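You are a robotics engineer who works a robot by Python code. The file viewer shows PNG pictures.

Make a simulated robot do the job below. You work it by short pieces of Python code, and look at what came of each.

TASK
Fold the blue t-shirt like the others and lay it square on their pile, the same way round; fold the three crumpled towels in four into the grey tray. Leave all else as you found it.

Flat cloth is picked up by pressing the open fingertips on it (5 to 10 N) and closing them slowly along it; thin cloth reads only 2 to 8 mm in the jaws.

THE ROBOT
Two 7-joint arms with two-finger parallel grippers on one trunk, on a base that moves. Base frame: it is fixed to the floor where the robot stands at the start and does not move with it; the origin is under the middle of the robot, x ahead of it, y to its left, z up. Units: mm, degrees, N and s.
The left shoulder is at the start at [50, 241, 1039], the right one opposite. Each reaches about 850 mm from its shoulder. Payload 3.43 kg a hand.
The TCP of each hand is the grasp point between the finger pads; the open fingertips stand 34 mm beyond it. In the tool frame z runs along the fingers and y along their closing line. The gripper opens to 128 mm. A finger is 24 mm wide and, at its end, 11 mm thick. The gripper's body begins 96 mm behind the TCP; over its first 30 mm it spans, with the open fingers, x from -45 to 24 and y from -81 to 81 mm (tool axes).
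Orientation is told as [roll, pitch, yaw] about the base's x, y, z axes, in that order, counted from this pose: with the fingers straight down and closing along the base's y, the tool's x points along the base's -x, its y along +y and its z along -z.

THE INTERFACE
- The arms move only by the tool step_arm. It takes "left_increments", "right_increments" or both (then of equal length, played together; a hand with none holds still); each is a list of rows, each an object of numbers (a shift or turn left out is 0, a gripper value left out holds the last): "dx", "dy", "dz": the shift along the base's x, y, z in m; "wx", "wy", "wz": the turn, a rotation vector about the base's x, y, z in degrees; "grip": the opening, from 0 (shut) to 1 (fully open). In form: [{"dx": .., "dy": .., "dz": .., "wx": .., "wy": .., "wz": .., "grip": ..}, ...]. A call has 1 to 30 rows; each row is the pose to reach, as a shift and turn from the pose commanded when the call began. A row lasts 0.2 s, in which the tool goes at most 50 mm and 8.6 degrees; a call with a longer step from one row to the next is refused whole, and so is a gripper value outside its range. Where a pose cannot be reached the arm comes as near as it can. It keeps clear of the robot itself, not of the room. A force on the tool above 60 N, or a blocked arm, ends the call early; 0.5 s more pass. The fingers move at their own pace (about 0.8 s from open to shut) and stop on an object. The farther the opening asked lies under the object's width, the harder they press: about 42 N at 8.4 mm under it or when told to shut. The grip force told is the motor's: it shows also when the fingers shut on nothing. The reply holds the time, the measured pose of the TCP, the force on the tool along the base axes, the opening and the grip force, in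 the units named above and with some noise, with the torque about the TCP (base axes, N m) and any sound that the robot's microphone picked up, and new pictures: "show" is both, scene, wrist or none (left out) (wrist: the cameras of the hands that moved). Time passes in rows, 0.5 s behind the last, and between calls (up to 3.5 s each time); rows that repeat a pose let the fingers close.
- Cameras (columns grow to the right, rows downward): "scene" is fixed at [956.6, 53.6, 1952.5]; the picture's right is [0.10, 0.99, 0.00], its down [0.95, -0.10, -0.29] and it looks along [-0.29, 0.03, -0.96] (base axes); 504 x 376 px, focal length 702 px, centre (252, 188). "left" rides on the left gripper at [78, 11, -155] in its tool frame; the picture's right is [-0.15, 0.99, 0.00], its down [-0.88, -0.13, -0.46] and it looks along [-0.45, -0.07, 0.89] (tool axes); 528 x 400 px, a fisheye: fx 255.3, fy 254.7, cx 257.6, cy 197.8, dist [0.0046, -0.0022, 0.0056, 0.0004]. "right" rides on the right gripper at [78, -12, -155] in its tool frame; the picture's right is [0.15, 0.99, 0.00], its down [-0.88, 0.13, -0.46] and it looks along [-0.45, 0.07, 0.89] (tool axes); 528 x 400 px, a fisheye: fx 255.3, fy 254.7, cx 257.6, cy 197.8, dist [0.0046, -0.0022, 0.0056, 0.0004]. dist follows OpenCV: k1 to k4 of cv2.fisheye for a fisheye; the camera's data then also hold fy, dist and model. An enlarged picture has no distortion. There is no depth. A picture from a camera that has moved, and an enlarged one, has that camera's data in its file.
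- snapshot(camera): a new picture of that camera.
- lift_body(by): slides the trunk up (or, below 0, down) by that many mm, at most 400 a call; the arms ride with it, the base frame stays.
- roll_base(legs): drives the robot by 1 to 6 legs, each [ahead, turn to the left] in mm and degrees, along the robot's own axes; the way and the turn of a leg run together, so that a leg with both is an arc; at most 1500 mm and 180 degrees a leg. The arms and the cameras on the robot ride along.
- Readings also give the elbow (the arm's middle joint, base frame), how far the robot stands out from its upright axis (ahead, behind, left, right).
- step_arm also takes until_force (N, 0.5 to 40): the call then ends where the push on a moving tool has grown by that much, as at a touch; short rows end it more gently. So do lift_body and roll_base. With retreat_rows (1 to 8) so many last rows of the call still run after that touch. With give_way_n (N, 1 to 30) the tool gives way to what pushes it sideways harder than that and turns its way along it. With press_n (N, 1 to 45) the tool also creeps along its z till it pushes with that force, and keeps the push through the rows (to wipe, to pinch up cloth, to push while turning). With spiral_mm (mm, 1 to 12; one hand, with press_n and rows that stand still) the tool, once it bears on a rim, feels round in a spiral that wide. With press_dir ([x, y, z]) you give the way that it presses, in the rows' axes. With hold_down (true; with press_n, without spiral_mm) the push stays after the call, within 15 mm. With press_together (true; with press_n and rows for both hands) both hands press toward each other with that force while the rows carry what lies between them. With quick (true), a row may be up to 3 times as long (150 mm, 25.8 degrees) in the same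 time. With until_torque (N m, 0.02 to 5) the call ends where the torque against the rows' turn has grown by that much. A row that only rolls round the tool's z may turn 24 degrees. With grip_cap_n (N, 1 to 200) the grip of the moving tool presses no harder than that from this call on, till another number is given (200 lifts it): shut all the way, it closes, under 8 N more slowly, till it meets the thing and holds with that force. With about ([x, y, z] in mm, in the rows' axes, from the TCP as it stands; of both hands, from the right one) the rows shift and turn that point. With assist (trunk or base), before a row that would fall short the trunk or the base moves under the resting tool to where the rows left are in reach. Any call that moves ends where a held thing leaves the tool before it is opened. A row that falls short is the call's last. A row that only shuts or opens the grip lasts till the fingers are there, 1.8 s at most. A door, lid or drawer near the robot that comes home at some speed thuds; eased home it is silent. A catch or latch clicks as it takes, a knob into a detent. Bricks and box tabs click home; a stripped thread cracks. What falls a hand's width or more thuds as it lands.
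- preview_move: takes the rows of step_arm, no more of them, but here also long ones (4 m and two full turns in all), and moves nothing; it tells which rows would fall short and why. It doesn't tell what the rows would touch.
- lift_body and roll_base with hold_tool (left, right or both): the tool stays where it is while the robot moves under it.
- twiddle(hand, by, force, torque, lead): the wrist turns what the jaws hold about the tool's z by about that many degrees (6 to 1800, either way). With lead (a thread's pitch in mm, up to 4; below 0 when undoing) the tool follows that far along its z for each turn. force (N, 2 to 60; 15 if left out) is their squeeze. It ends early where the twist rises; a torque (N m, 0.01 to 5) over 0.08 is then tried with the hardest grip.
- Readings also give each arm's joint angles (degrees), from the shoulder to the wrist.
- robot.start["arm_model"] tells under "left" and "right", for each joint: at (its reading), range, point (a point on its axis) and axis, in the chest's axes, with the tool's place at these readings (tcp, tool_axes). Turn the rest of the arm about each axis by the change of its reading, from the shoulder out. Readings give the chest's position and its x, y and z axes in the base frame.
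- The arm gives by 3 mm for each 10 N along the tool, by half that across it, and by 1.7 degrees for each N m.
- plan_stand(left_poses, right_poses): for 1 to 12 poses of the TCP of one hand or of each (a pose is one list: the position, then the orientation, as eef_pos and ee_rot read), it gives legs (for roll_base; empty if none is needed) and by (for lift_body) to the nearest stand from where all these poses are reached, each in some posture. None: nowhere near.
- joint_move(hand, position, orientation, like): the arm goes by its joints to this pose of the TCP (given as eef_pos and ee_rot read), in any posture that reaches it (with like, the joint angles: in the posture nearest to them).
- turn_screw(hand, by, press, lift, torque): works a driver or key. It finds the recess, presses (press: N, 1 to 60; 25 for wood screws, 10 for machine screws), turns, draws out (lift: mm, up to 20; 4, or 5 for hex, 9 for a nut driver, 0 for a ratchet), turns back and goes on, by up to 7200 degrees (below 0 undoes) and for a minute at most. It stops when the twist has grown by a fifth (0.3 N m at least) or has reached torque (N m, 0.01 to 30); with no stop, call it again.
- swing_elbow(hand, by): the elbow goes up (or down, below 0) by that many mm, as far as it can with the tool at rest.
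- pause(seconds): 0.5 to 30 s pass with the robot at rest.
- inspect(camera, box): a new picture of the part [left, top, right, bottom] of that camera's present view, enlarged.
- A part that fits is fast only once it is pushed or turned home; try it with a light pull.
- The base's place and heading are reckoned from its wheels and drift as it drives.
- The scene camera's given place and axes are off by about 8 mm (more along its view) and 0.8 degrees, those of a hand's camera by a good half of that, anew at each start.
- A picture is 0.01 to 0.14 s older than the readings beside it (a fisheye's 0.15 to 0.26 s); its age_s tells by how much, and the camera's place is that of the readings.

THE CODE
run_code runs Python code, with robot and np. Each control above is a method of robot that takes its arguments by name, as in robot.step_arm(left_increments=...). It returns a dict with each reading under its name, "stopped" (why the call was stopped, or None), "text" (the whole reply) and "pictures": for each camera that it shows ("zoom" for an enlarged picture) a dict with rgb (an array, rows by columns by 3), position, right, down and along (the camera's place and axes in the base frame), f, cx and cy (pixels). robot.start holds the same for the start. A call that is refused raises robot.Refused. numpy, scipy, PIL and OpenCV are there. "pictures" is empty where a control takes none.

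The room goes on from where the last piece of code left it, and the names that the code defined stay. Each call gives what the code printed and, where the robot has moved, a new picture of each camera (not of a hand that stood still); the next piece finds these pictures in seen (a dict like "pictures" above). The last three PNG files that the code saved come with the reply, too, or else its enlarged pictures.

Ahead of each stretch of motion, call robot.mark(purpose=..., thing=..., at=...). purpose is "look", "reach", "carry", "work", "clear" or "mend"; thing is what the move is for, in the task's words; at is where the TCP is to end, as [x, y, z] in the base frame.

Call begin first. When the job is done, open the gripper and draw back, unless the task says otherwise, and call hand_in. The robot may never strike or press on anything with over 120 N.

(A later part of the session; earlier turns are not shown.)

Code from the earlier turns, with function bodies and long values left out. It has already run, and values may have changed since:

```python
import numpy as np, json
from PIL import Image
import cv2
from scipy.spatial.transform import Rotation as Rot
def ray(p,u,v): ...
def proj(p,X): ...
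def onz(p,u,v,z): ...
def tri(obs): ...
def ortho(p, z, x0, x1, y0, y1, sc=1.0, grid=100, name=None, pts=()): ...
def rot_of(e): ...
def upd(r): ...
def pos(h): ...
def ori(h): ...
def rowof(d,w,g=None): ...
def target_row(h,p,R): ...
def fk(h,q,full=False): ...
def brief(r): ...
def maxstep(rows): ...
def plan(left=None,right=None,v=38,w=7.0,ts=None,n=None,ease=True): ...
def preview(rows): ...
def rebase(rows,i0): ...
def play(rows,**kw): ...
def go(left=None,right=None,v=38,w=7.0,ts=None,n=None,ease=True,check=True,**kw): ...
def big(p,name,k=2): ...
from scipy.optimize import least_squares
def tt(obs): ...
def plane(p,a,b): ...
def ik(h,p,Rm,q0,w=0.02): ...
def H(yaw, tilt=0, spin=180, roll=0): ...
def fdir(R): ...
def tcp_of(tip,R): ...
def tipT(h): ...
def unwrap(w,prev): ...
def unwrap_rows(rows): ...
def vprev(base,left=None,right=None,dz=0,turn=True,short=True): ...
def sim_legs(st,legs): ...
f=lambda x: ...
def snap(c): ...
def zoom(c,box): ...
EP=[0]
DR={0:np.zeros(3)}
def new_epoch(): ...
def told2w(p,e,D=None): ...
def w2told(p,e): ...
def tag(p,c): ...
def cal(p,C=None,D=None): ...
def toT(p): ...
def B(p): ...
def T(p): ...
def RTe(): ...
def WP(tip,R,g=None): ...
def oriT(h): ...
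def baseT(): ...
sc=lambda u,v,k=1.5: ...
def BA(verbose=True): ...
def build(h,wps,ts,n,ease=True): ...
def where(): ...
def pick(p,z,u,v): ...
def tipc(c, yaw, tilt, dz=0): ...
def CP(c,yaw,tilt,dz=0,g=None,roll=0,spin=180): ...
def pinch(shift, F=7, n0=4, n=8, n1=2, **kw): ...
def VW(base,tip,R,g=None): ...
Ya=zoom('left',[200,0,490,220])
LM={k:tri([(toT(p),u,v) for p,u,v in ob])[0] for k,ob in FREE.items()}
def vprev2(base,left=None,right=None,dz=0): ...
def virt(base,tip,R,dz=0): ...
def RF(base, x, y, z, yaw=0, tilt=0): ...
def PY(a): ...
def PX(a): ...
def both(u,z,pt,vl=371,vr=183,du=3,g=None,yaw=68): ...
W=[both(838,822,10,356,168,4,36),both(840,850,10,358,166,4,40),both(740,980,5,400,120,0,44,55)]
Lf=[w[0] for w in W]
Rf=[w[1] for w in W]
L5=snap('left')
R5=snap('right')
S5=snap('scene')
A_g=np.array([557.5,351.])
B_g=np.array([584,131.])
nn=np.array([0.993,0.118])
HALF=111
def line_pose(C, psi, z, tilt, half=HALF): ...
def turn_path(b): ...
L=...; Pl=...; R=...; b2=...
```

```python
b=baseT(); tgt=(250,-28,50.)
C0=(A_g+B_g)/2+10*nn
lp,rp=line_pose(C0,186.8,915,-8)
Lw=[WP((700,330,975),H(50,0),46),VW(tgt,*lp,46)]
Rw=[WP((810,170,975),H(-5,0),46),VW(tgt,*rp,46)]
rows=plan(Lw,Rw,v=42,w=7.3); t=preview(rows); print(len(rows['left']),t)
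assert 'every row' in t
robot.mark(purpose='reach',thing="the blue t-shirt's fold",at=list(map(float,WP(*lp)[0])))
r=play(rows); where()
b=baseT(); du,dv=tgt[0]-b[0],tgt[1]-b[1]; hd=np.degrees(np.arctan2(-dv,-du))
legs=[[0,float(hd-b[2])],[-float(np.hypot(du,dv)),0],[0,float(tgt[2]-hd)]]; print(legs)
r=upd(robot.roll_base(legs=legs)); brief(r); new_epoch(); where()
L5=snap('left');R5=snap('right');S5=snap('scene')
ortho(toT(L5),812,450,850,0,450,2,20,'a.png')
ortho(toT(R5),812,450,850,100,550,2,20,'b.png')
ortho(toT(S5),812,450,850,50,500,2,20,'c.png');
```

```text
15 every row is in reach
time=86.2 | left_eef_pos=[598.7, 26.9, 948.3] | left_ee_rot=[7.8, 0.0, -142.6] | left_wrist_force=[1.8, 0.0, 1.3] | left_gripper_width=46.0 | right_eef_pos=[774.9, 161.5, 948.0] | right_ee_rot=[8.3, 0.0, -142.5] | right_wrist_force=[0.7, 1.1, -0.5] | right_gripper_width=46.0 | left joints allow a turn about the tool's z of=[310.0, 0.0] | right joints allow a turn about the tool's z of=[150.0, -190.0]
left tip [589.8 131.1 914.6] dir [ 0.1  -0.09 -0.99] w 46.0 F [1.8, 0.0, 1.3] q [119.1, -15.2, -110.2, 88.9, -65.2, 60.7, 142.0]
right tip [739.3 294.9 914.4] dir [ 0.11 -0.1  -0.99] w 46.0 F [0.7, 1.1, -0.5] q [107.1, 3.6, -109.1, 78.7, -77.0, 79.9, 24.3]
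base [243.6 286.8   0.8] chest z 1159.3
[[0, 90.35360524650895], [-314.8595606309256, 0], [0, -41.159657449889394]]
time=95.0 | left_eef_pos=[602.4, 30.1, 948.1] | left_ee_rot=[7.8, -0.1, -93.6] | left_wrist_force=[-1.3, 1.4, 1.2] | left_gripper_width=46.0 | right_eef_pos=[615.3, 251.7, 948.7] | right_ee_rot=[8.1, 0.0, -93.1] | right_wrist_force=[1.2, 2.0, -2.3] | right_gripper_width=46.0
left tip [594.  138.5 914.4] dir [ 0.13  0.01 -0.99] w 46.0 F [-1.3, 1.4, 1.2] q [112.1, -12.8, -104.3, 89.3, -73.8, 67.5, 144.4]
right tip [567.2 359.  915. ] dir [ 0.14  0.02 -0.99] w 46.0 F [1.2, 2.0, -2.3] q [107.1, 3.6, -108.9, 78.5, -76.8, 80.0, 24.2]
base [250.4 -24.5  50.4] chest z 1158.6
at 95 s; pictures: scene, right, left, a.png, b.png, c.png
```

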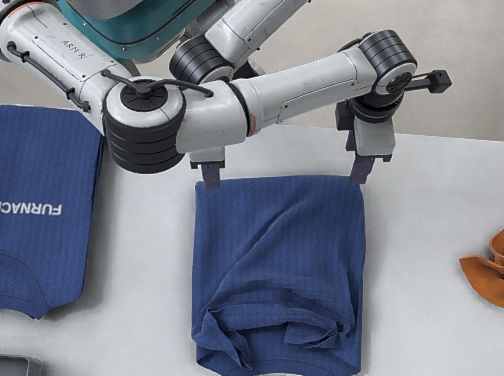

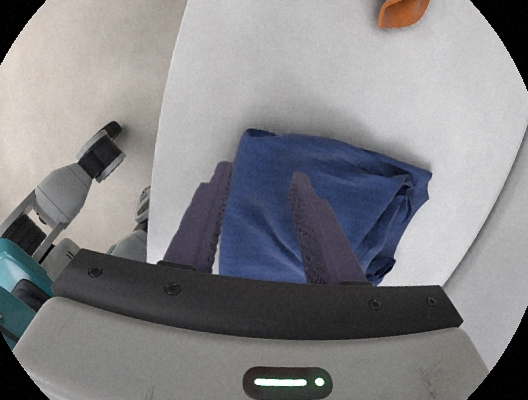

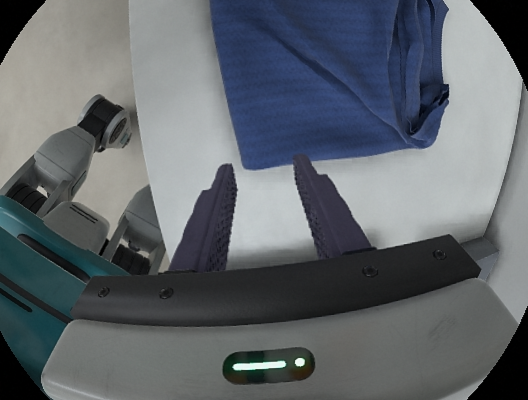

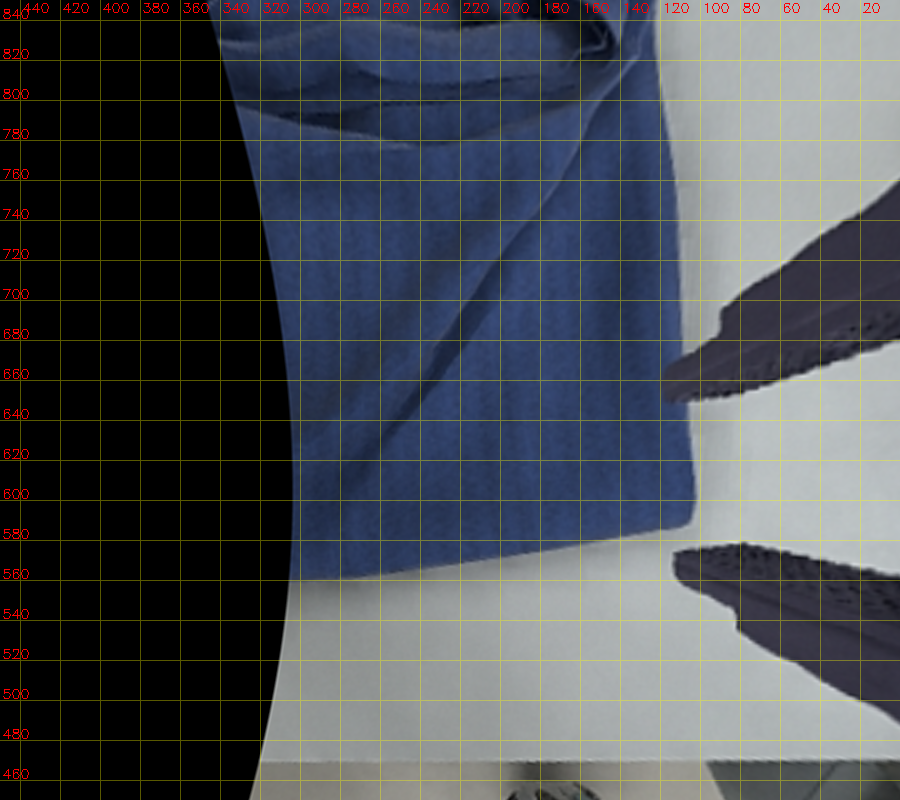

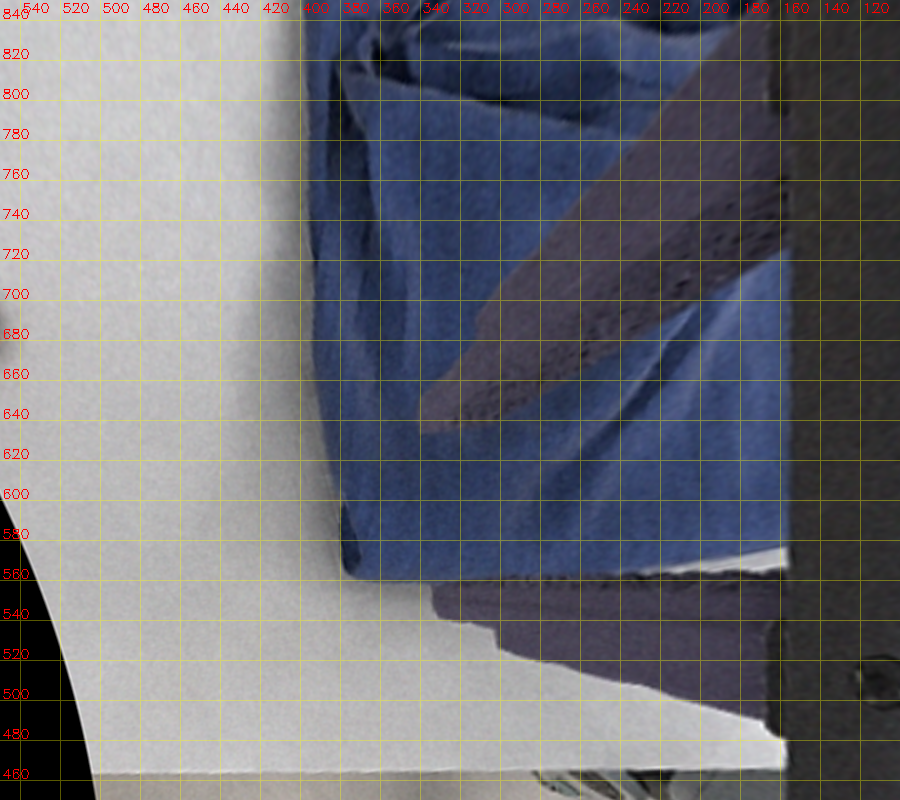

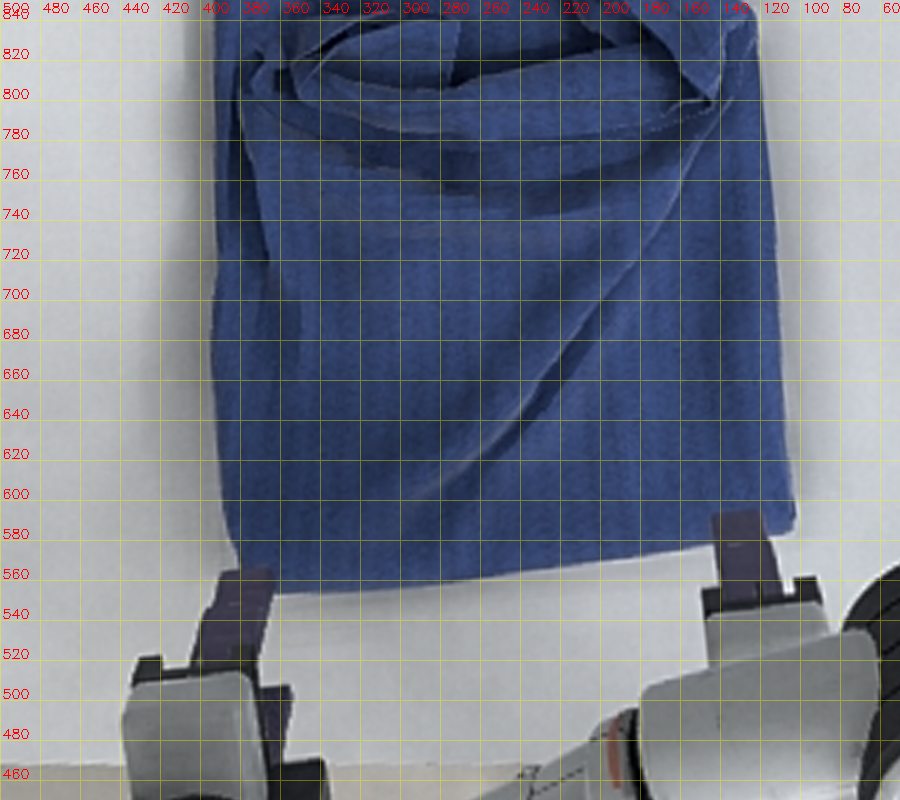

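```python
Rg=line_pose((0,0),186.8,0,-8)[0][1]
Lf=[WP((596,131,813),Rg)];Rf=[WP((568,352,813),Rg)]
r=go(Lf,Rf,v=28); 
r=pinch({'left':15*nn,'right':15*nn},F=8,n0=3,n=8,n1=3); where()
Y7=zoom('left',[190,90,350,250]);Y8=zoom('right',[185,90,345,250])
```

```text
time=96.4 | left_eef_pos=[603.1, 22.2, 846.5] | left_ee_rot=[7.8, -0.1, -93.6] | left_wrist_force=[-0.9, 0.5, -0.4] | left_gripper_width=46.0 | right_eef_pos=[614.7, 244.8, 847.3] | right_ee_rot=[8.3, -0.1, -93.7] | right_wrist_force=[0.1, -0.8, -0.2] | right_gripper_width=46.0 | left joints allow a turn about the tool's z of=[320.0, -20.0] | right joints allow a turn about the tool's z of=[140.0, -200.0]
time=99.4 | left_eef_pos=[616.8, 20.7, 841.3] | left_ee_rot=[8.4, -0.1, -93.7] | left_wrist_force=[-2.2, 3.3, 8.6] | left_gripper_width=8.4 | right_eef_pos=[628.0, 244.2, 841.9] | right_ee_rot=[8.2, 0.1, -93.5] | right_wrist_force=[-1.6, 0.0, 8.0] | right_gripper_width=7.6 | left_mean force=[-2.2, 2.97, 7.52] | right_mean force=[-1.55, 0.12, 7.81] | left joints allow a turn about the tool's z of=[310.0, -20.0] | right joints allow a turn about the tool's z of=[150.0, -190.0]
left tip [610.2 131.9 807.7] dir [ 0.15  0.02 -0.99] w 8.4 F [-2.2, 3.3, 8.6] q [98.5, -18.4, -113.1, 82.8, -85.3, 60.9, 146.7]
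right tip [581.1 353.9 808.2] dir [ 0.14  0.02 -0.99] w 7.6 F [-1.6, 0.0, 8.0] q [96.7, 3.3, -115.6, 77.2, -84.9, 70.6, 26.0]
base [250.4 -24.5  50.3] chest z 1158.6
at 99 s; pictures: scene, right, left, 263_zoom.png, 264_zoom.png
```

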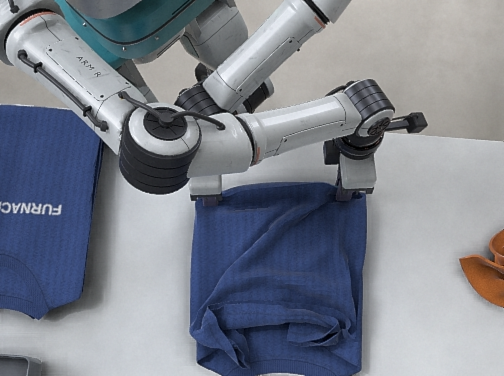

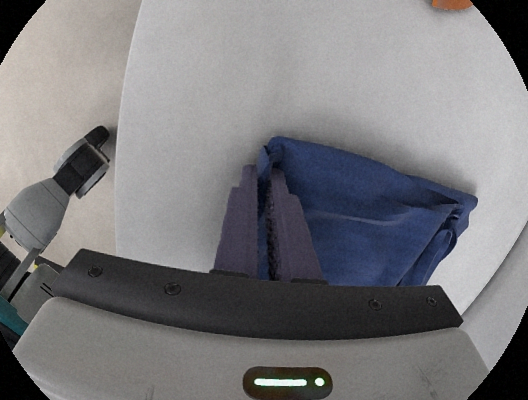

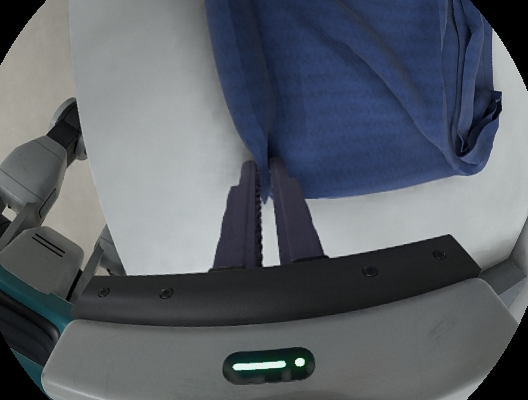

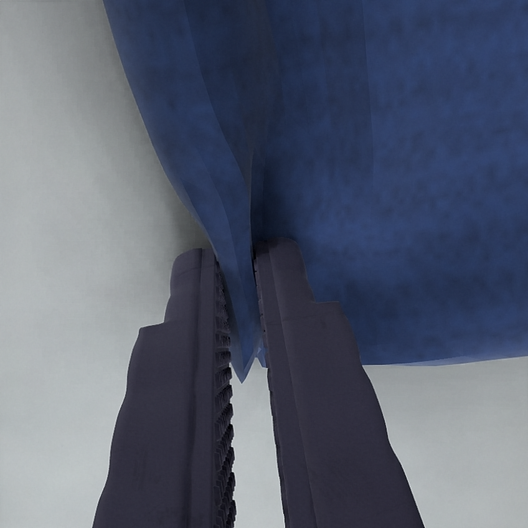

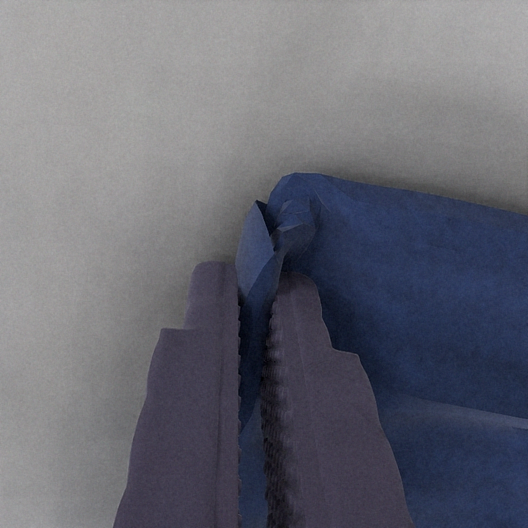

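```python
b=baseT(); Rb=Rot.from_euler('z',b[2],degrees=True); f=lambda x,y:(Rb.apply([x,y,0])+[b[0],b[1],0])[:2]
Cn=(tipT('left')+tipT('right'))[:2]/2; print(Cn,np.linalg.norm(tipT('left')-tipT('right')))
HALF=112
var={'a':[line_pose(Cn+[5,10],184,900,-8),line_pose(f(460,-50),b[2]+116,1030,-5),line_pose(f(490,-30),b[2]+85,1150,5),line_pose(f(540,-20),b[2]+45,1215,25),line_pose(f(600,-20),b[2],1240,50)],
'b':[line_pose(Cn+[0,20],178,920,-8),line_pose(f(470,-40),b[2]+103,1040,0),line_pose(f(500,-20),b[2]+72,1150,10),line_pose(f(550,-20),b[2]+38,1215,30),line_pose(f(600,-20),b[2],1240,50)]}
for k,Pth in var.items():
    rows=plan([WP(*p[0]) for p in Pth],[WP(*p[1]) for p in Pth],v=28,w=5.2)
    dist=[np.linalg.norm((pos('left')+1000*np.array([a['dx'],a['dy'],a['dz']]))-(pos('right')+1000*np.array([c['dx'],c['dy'],c['dz']]))) for a,c in zip(rows['left'],rows['right'])]
    print(k,len(rows['left']),preview(rows),np.round([min(dist),max(dist)]))
```

```text
[595.65711376 242.90897644] 223.91729807335406
a 34 left hand would fall short: row 11, 12 (row 11: the arm would meet the other arm; short by 18.0 mm and 4.0 degrees; another posture of the arm reaches the last pose; with assist the robot looks for a place from which the rows are in reach)
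right hand would fall short: row 11, 12, 13, 14, 15, 16, 17 (row 11: the arm would meet the other arm; short by 17.0 mm and 4.0 degrees; another posture of the arm reaches the last pose; with assist the robot looks for a place from which the rows are in reach) [217. 225.]
b 33 every row is in reach [219. 224.]
at 99 s; pictures: scene
```

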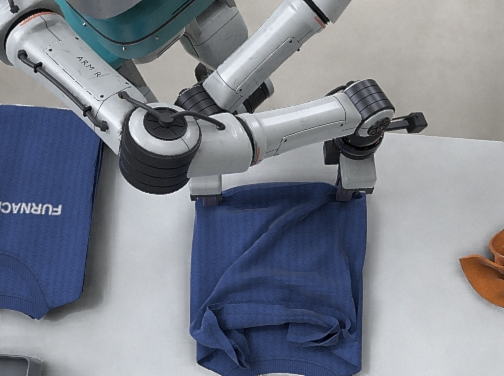

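```python
Pth=var['b']; Lf=[WP(*p[0]) for p in Pth];Rf=[WP(*p[1]) for p in Pth]
robot.mark(purpose='carry',thing="the folded blue t-shirt",at=list(map(float,Lf[-1][0])))
r=go(Lf,Rf,v=28,w=5.2,n=30); where()
L5=snap('left');R5=snap('right');S5=snap('scene');big(S5,'a.png',2)
```

```text
PREVIEW: right hand would fall short: row 14 (row 14: the arm is stretched; short by 11.0 mm and 3.0 degrees; another posture of the arm reaches the last pose; with assist the robot looks for a place from which the rows are in reach)
Traceback (most recent call last):
  File "code52", line 4, in <module>
    r=go(Lf,Rf,v=28,w=5.2,n=30); where()
  File "code6", line 76, in go
    print('PREVIEW:',t); raise RuntimeError('not in reach')
                         ^^^^^^^^^^^^^^^^^^^^^^^^^^^^^^^^^^
RuntimeError: not in reach
at 99 s; pictures: scene
```

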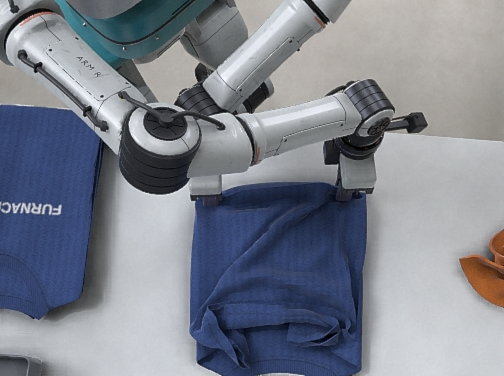

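```python
ok=None
for c1,c2,c3 in (((460,-40),(478,-25),(530,-20)),((455,-30),(465,-25),(520,-20)),((465,-30),(480,-35),(540,-30))):
    Pth=[line_pose(Cn+[0,20],178,920,-8),line_pose(f(*c1),b[2]+100,1035,0),line_pose(f(*c2),b[2]+68,1145,12),line_pose(f(*c3),b[2]+36,1212,32),line_pose(f(600,-20),b[2],1240,50)]
    Lf=[WP(*p[0]) for p in Pth];Rf=[WP(*p[1]) for p in Pth]
    rows=plan(Lf,Rf,v=28,w=5.2,n=30); t=preview(rows); print(t,[maxstep(x) for x in rows.values()])
    if 'every' in t: ok=rows; break
assert ok
r=play(ok); where()
L5=snap('left');R5=snap('right');S5=snap('scene');big(S5,'a.png',2)
```

```text
every row is in reach [(np.float64(31.392028816106254), np.float64(6.718241111827683)), (np.float64(31.058955189334302), np.float64(6.713009623361462))]
time=105.9 | left_eef_pos=[622.2, 369.5, 1258.4] | left_ee_rot=[-50.5, 0.1, 129.8] | left_wrist_force=[-0.7, -0.5, -0.3] | left_gripper_width=7.2 | right_eef_pos=[765.6, 199.0, 1256.9] | right_ee_rot=[-50.4, 0.0, 130.1] | right_wrist_force=[2.8, -0.5, -3.5] | right_gripper_width=7.2 | left joints allow a turn about the tool's z of=[150.0, -190.0] | right joints allow a turn about the tool's z of=[10.0, -320.0]
left tip [ 565.   495.6 1236.8] dir [ 0.5   0.59 -0.64] w 7.2 F [-0.7, -0.5, -0.3] q [137.4, 24.6, -104.9, 92.9, -93.7, 73.9, -20.9]
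right tip [ 736.5  353.6 1235.2] dir [ 0.49  0.59 -0.64] w 7.2 F [2.8, -0.5, -3.5] q [143.3, 29.7, -113.1, 96.2, -89.8, 68.1, 155.8]
base [250.4 -24.5  50.3] chest z 1158.3
at 106 s; pictures: scene, right, left, a.png
```

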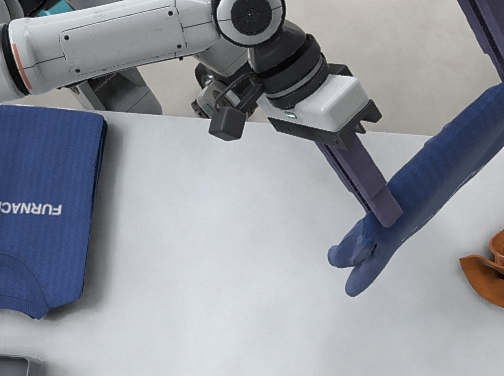

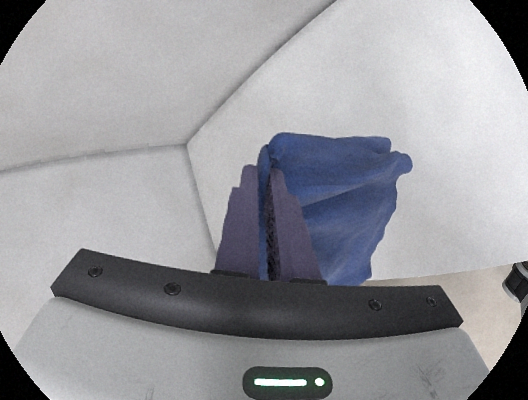

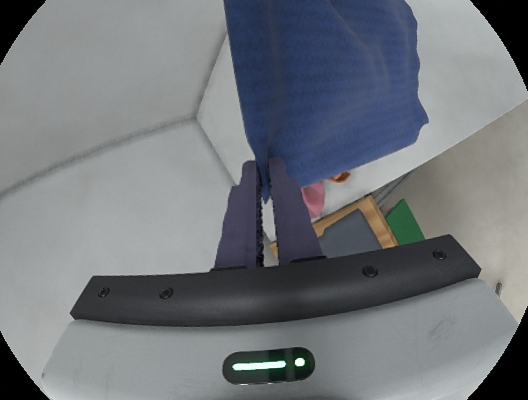

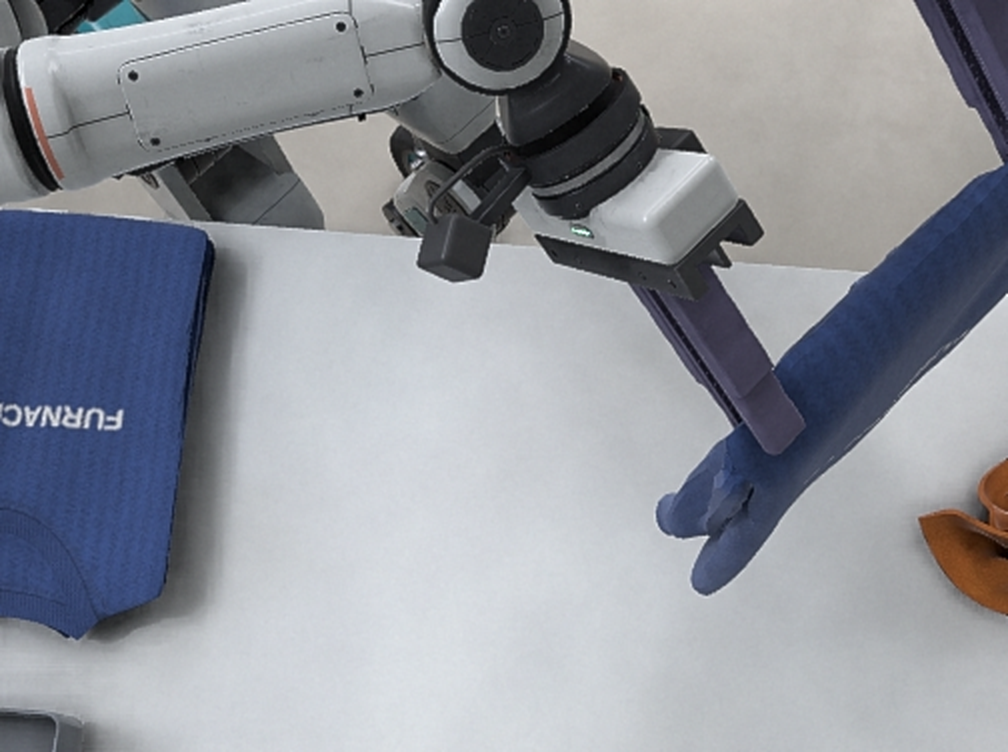

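```python
def vplane(p,o,e,s0,s1,z0,z1,sc=1.5,name=None,off=0):
    o=np.array(o,float);e=np.array(e,float);e/=np.linalg.norm(e); nrm=np.array([e[1],-e[0]])
    Hh=int((z1-z0)*sc);W=int((s1-s0)*sc); ss=s0+(np.arange(W)+.5)/sc; zs=z1-(np.arange(Hh)+.5)/sc
    X=np.zeros((Hh,W,3)); X[...,0]=o[0]+ss[None]*e[0]+off*nrm[0]; X[...,1]=o[1]+ss[None]*e[1]+off*nrm[1]; X[...,2]=zs[:,None]
    uv=proj(toT(p),X).astype(np.float32); im=cv2.remap(np.ascontiguousarray(p['rgb']),uv[...,0],uv[...,1],cv2.INTER_CUBIC); ov=im.copy()
    for zz in range(int(np.ceil(z0/50))*50,int(z1),50):
        r_=int((z1-zz)*sc); cv2.line(ov,(0,r_),(W,r_),(255,255,0),1)
        for q in(im,ov): cv2.putText(q,str(zz),(2,r_-2),0,0.45,(255,0,0),1)
    for x in range(int(np.ceil(s0/50))*50,int(s1),50):
        c=int((x-s0)*sc); cv2.line(ov,(c,0),(c,Hh),(255,255,0),1)
        for q in(im,ov): cv2.putText(q,str(x),(c+2,12),0,0.45,(255,0,0),1)
    im=cv2.addWeighted(im,0.65,ov,0.35,0)
    if name: Image.fromarray(im).save(name)
    return im
Cn=(tipT('left')+tipT('right'))[:2]/2; e=(tipT('right')-tipT('left'))[:2]
Y7=zoom('left',[220,0,450,215]);Y8=zoom('right',[250,120,420,290])
Image.fromarray(np.hstack([vplane(Y7,Cn,e,-220,220,820,1280),vplane(Y8,Cn,e,-220,220,820,1280)])).save('a.png')
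def lay(t1,t2,sp=0,vc=-195):
    Pl=[line_pose((760,vc),0,1235,55),line_pose((860,vc),0,1180,t1),line_pose((690,vc),0,1015,(t1+t2)/2),line_pose((512,vc),0,852,t2)]
    return [p[0] for p in Pl],[(p[1][0],p[1][1]*Rot.from_euler('z',sp*k,degrees=True)) for p,k in zip(Pl,(0,.3,.7,1))]
for b2 in [(60,-115,0),(40,-125,0),(50,-110,-10)]:
  for t1,t2,sp in ((65,45,0),(65,55,0),(65,55,15),(65,60,20)):
    L,R=lay(t1,t2,sp); print(b2,t1,t2,sp,vprev2(b2,L,R,0)[:200])
```

```text
(60, -115, 0) 65 45 0 every row is in reach
(60, -115, 0) 65 55 0 right hand would fall short: row 4 (row 4: joint 5, 7 at its end; short by 119.0 mm and 2.0 degrees; another posture of the arm reaches the last pose)
(60, -115, 0) 65 55 15 right hand would fall short: row 4 (row 4: joint 5, 7 at its end; short by 97.0 mm and 2.0 degrees; another posture of the arm reaches the last pose)
(60, -115, 0) 65 60 20 right hand would fall short: row 4 (row 4: joint 5, 7 at its end; short by 145.0 mm and 4.0 degrees; another posture of the arm reaches the last pose)
(40, -125, 0) 65 45 0 every row is in reach
(40, -125, 0) 65 55 0 right hand would fall short: row 4 (row 4: joint 5, 7 at its end; short by 109.0 mm and 2.0 degrees; another posture of the arm reaches the last pose)
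(40, -125, 0) 65 55 15 right hand would fall short: row 4 (row 4: joint 5, 7 at its end; short by 86.0 mm and 2.0 degrees; another posture of the arm reaches the last pose)
(40, -125, 0) 65 60 20 right hand would fall short: row 4 (row 4: joint 5, 7 at its end; short by 134.0 mm and 4.0 degrees; another posture of the arm reaches the last pose)
(50, -110, -10) 65 45 0 every row is in reach
(50, -110, -10) 65 55 0 right hand would fall short: row 4 (row 4: joint 5, 7 at its end; short by 85.0 mm and 1.0 degrees; another posture of the arm reaches the last pose)
(50, -110, -10) 65 55 15 right hand would fall short: row 4 (row 4: joint 5, 7 at its end; short by 73.0 mm and 1.0 degrees; another posture of the arm reaches the last pose)
(50, -110, -10) 65 60 20 right hand would fall short: row 4 (row 4: joint 5, 7 at its end; short by 121.0 mm and 4.0 degrees; another posture of the arm reaches the last pose)
at 107 s; pictures: scene, a.png
```

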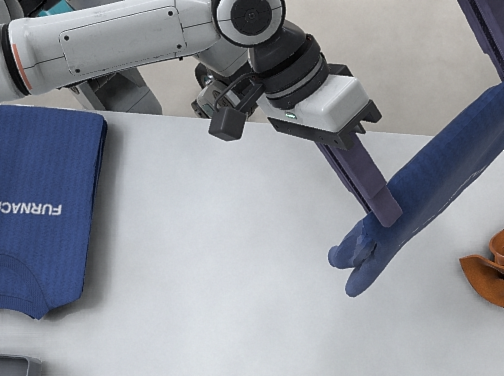

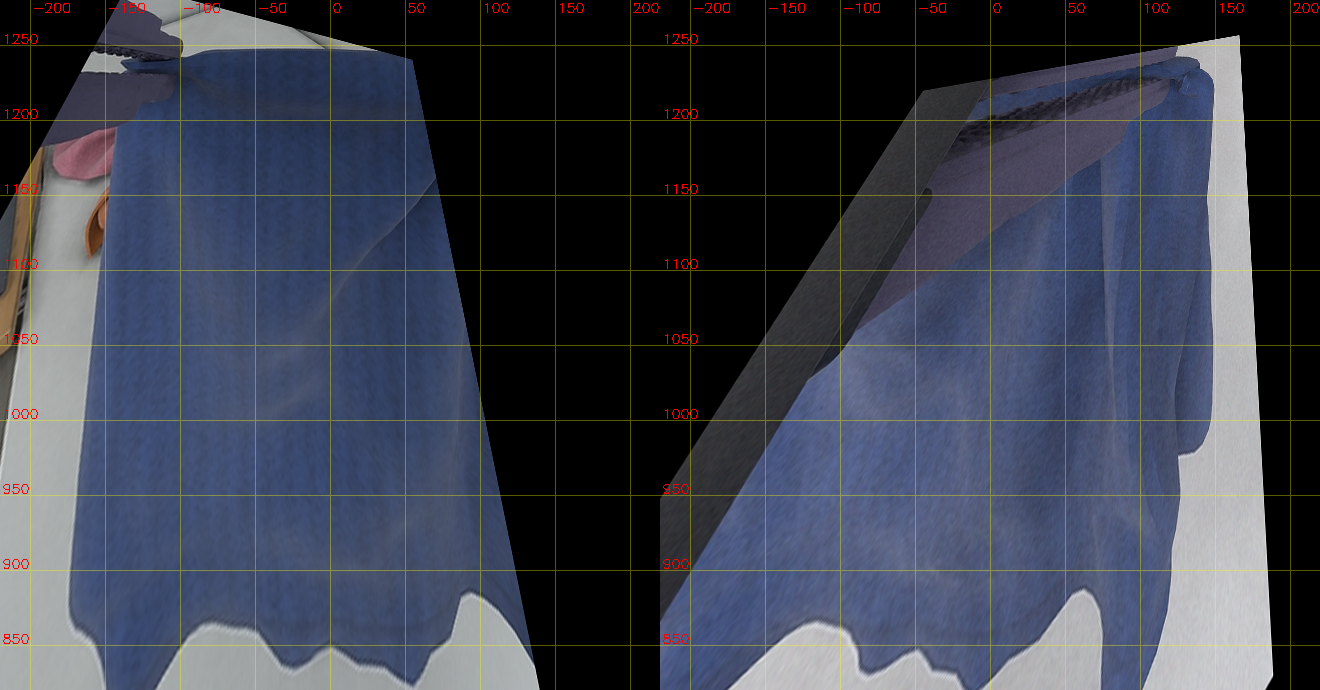

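```python
Y7=zoom('left',[340,0,460,150]);Y8=zoom('right',[330,120,425,290])
big(Y7,'a.png',1.5);big(Y8,'b.png',1.5)
```

```text
at 107 s; pictures: a.png, b.png
```

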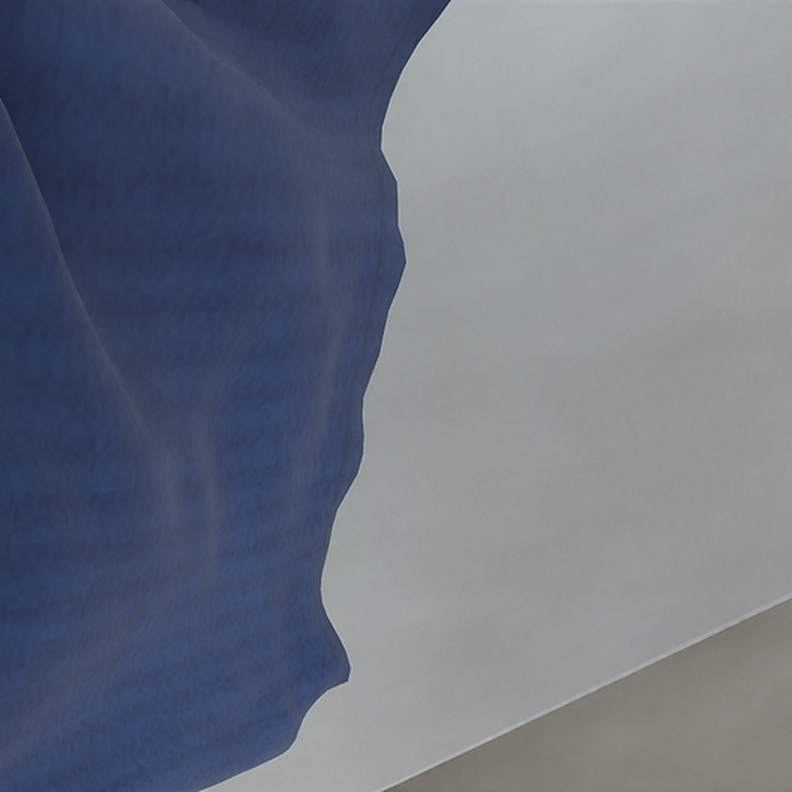

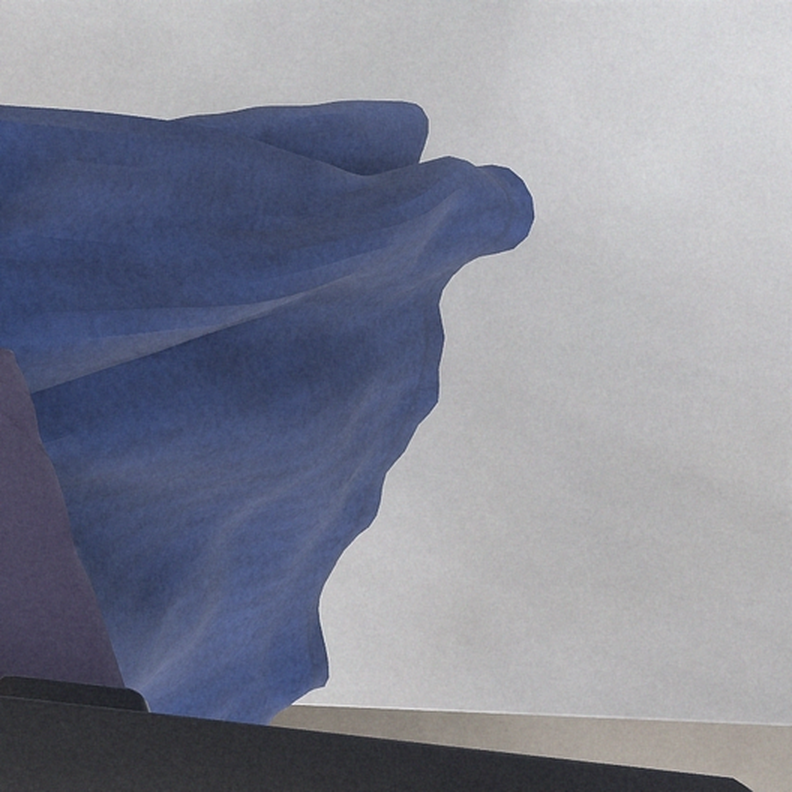

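```python
eu=e/np.linalg.norm(e); nu=np.array([-eu[1],eu[0]])
for a,c in (((348,681),(326,686)),((406,262),(438,400)),((360,468),(374,522)),((381,148),(440,300))):
    X,er=tt([(Y7,*sc(*a)),(Y8,*sc(*c))]); print(X,er,'s',((X[:2]-Cn)@eu).round(),'fwd',((X[:2]-Cn)@nu).round())
for a,c in (((428,115),(352,296)),((533,215),(329,258))):
    X,er=tt([(Y8,*sc(*a)),(S5,*c)]); print(X,er,'s',((X[:2]-Cn)@eu).round(),'fwd',((X[:2]-Cn)@nu).round())
```

```text
[532. 472. 933.] [1.3, 1.3] s -122.0 fwd -39.0
[657. 378. 942.] [1.6, 1.6] s 35.0 fwd -32.0
[608. 424. 935.] [1.3, 1.3] s -33.0 fwd -28.0
[695. 366. 940.] [1.5, 1.5] s 71.0 fwd -17.0
[772. 363. 903.] [1.3, 1.3] s 133.0 fwd 30.0
[720. 327. 932.] [3.6, 3.6] s 116.0 fwd -31.0
at 107 s; pictures: none, as the robot has not moved
```

```python
robot.mark(purpose='carry',thing="the folded blue t-shirt, to the pile",at=list(map(float,B((630,-25,1258)))))
r=upd(robot.roll_base(legs=[[-228,float(-2-baseT()[2])]])); brief(r); new_epoch(); where()
L5=snap('left');R5=snap('right');S5=snap('scene')
Y7=zoom('right',[300,60,528,300]);big(Y7,'a.png',1.5)
```

```text
time=110.2 | left_eef_pos=[608.1, -154.2, 1257.8] | left_ee_rot=[-50.5, 0.1, 77.8] | left_wrist_force=[0.2, -1.2, 1.0] | left_gripper_width=7.2 | right_eef_pos=[561.4, -372.0, 1256.9] | right_ee_rot=[-50.3, 0.1, 77.6] | right_wrist_force=[0.4, -4.8, -2.4] | right_gripper_width=6.8
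left tip [ 654.2  -43.2 1236.2] dir [ 0.77 -0.03 -0.64] w 7.2 F [0.2, -1.2, 1.0] q [137.4, 24.7, -104.9, 93.0, -93.8, 73.9, -20.7]
right tip [ 647.2 -265.9 1235.2] dir [ 0.77 -0.03 -0.64] w 6.8 F [0.4, -4.8, -2.4] q [144.0, 29.2, -114.1, 96.1, -89.1, 67.7, 156.0]
base [  49.2 -115.1   -2.1] chest z 1158.5
at 111 s; pictures: scene, right, left, a.png
```

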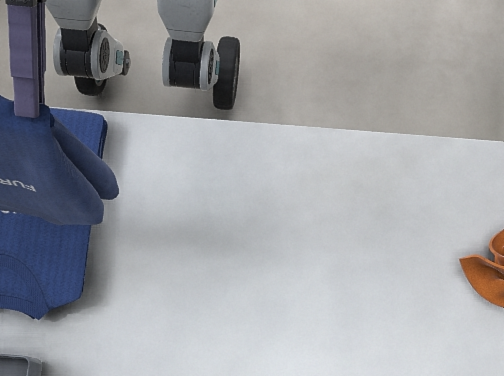

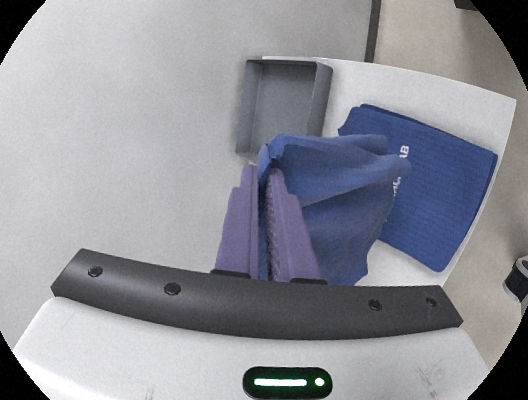

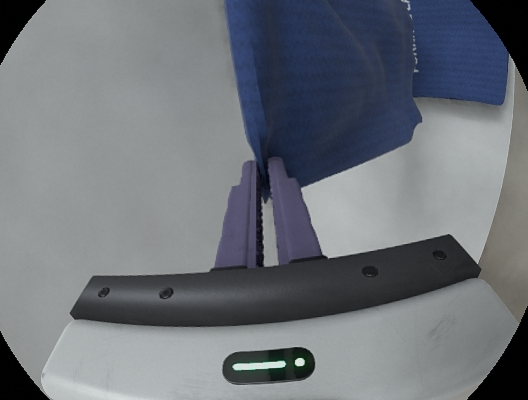

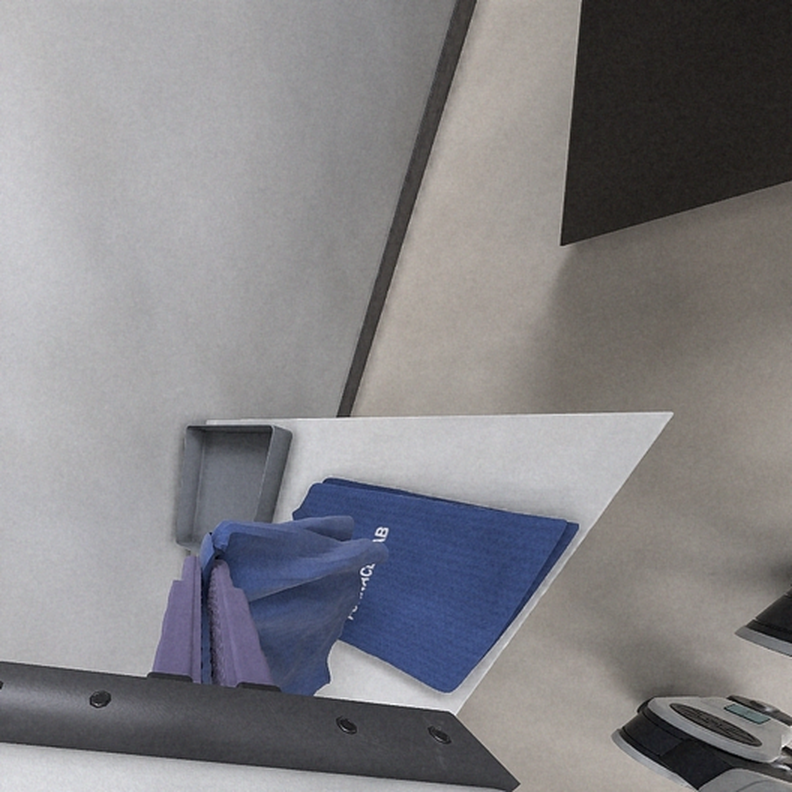

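```python
LM['trayFR']=onz(toT(Ya),*sc(263,317),LM['trayNR'][2])
def register(obs):
    e=EP[0]
    def res(x):
        DR[e]=x.copy(); return np.concatenate([(proj(toT(p),LM[k])-[u,v])/max(1,p['f']/400) for k,p,u,v in obs]+[(x-x0)/[30,30,3]])
    x0=DR[e].copy(); r=least_squares(res,x0); DR[e]=r.x; print('drift change',(r.x-x0).round(2),'res',r.fun[:-3].round(1))
print({k:v.round(0) for k,v in LM.items()})
register([('tabNR',Y7,*sc(673,412)),('trayNR',Y7,*sc(275,426)),('pnR',Y7,*sc(293,512)),('trayFR',Y7,*sc(185,425))])
where()
ortho(toT(Y7),833,430,900,-420,0,2,20,'a.png');
Y8=zoom('left',[390,0,520,130])
ortho(toT(Y8),825,430,900,-420,0,2,20,'b.png');
```

```text
{'trayNR': array([ 898., -417.,  870.]), 'trayNL': array([ 896., -106.,  872.]), 'trayFL': array([1167., -108.,  874.]), 'pnR': array([ 840., -266.,  822.]), 'pnL': array([ 837., -121.,  820.]), 'F': array([ 666., -110.,  837.]), 'tabNR': array([ 465., -443.,  797.]), 'hemR2': array([474.,  42., 801.]), 'trayFR': array([1173., -421.,  870.])}
drift change [-5.15 -1.35  0.52] res [-0.1 -0.3 -0.5  0.2 -0.5  0.6  2.1 -0.4]
left tip [ 648.7  -39.9 1236.2] dir [ 0.77 -0.02 -0.64] w 7.2 F [0.2, -1.2, 1.0] q [137.4, 24.7, -104.9, 93.0, -93.8, 73.9, -20.7]
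right tip [ 643.7 -262.7 1235.2] dir [ 0.77 -0.02 -0.64] w 6.8 F [0.4, -4.8, -2.4] q [144.0, 29.2, -114.1, 96.1, -89.1, 67.7, 156.0]
base [  44.4 -117.3   -1.6] chest z 1158.5
at 112 s; pictures: a.png, b.png
```

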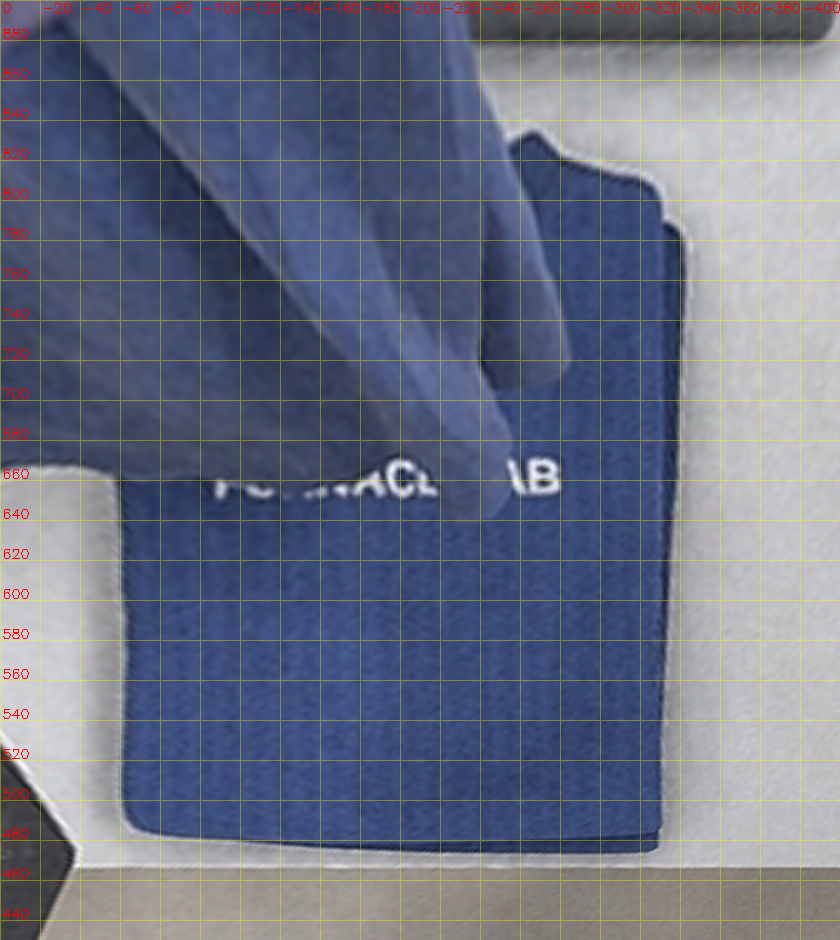

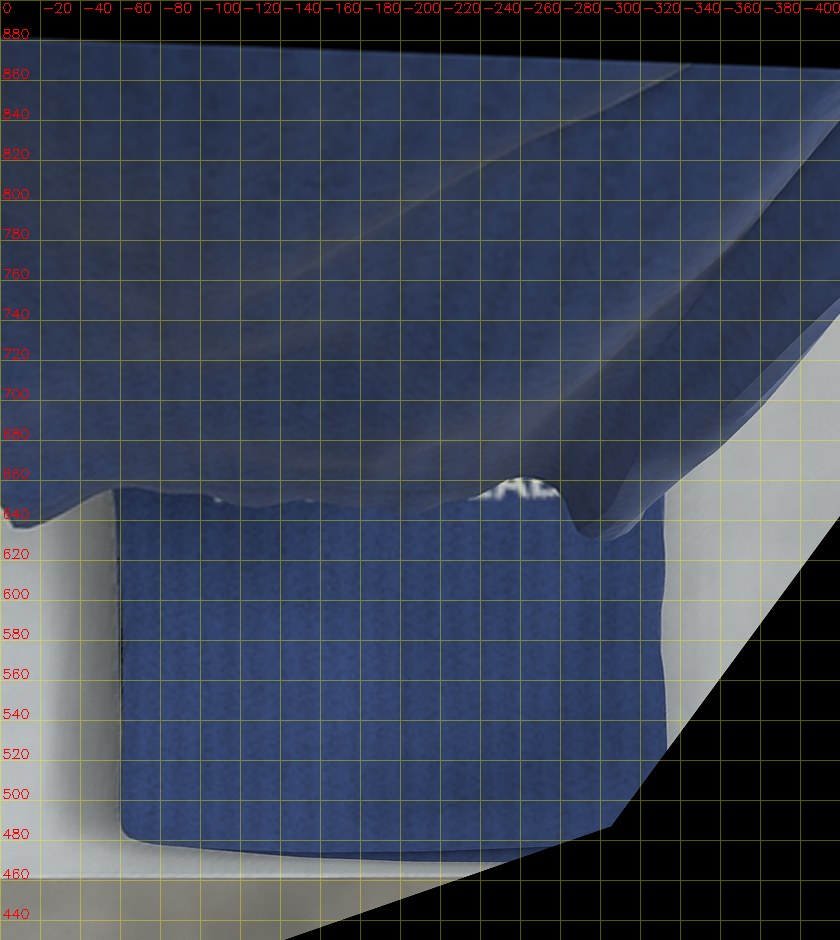

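```python
HALF=112; vc=-195
Pl=[line_pose((770,-180),0,1238,57,HALF),line_pose((858,vc),0.5,1208,66,HALF),line_pose((838,vc),0.5,1142,65,HALF),line_pose((680,vc),0.5,990,55,HALF),line_pose((560,vc),0.5,885,46,HALF),line_pose((516,vc),0.5,856,44,HALF)]
Lf=[WP(*p[0]) for p in Pl];Rf=[WP(*p[1]) for p in Pl]
rows=plan(Lf,Rf,v=25,n=30); t=preview(rows); print(t,[maxstep(x) for x in rows.values()]); assert 'every' in t
robot.mark(purpose='carry',thing="the folded blue t-shirt, onto the pile",at=list(map(float,Lf[-1][0])))
r=play(rows); where()
L5=snap('left');R5=snap('right');S5=snap('scene')
Y7=zoom('scene',[0,90,170,350])
ortho(toT(S5),850,430,900,-200,0,2,20,'a.png');big(R5,'b.png',1.6);big(L5,'c.png',1.6)
```

```text
every row is in reach [(np.float64(31.9011846567816), np.float64(3.255250531212937)), (np.float64(32.564885984041304), np.float64(3.254331121015012))]
time=118.5 | left_eef_pos=[470.3, -173.4, 880.6] | left_ee_rot=[-44.2, -0.1, 79.5] | left_wrist_force=[1.0, -2.2, 1.2] | left_gripper_width=7.2 | right_eef_pos=[430.4, -394.1, 881.3] | right_ee_rot=[-44.2, 0.1, 79.8] | right_wrist_force=[1.8, -4.4, -1.2] | right_gripper_width=6.8 | left joints allow a turn about the tool's z of=[110.0, -170.0] | right joints allow a turn about the tool's z of=[10.0, -360.0]
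left tip [514.4 -83.8 856.2] dir [ 0.7   0.01 -0.72] w 7.2 F [1.0, -2.2, 1.2] q [103.8, 9.1, -124.7, 123.2, -136.6, 80.0, 39.7]
right tip [ 516.7 -308.   856.9] dir [ 0.7   0.01 -0.72] w 6.8 F [1.8, -4.4, -1.2] q [57.7, 53.7, -81.6, 135.9, -159.5, 82.7, 170.9]
base [  44.1 -117.4   -1.6] chest z 1158.6
at 119 s; pictures: scene, right, left, a.png, b.png, c.png
```

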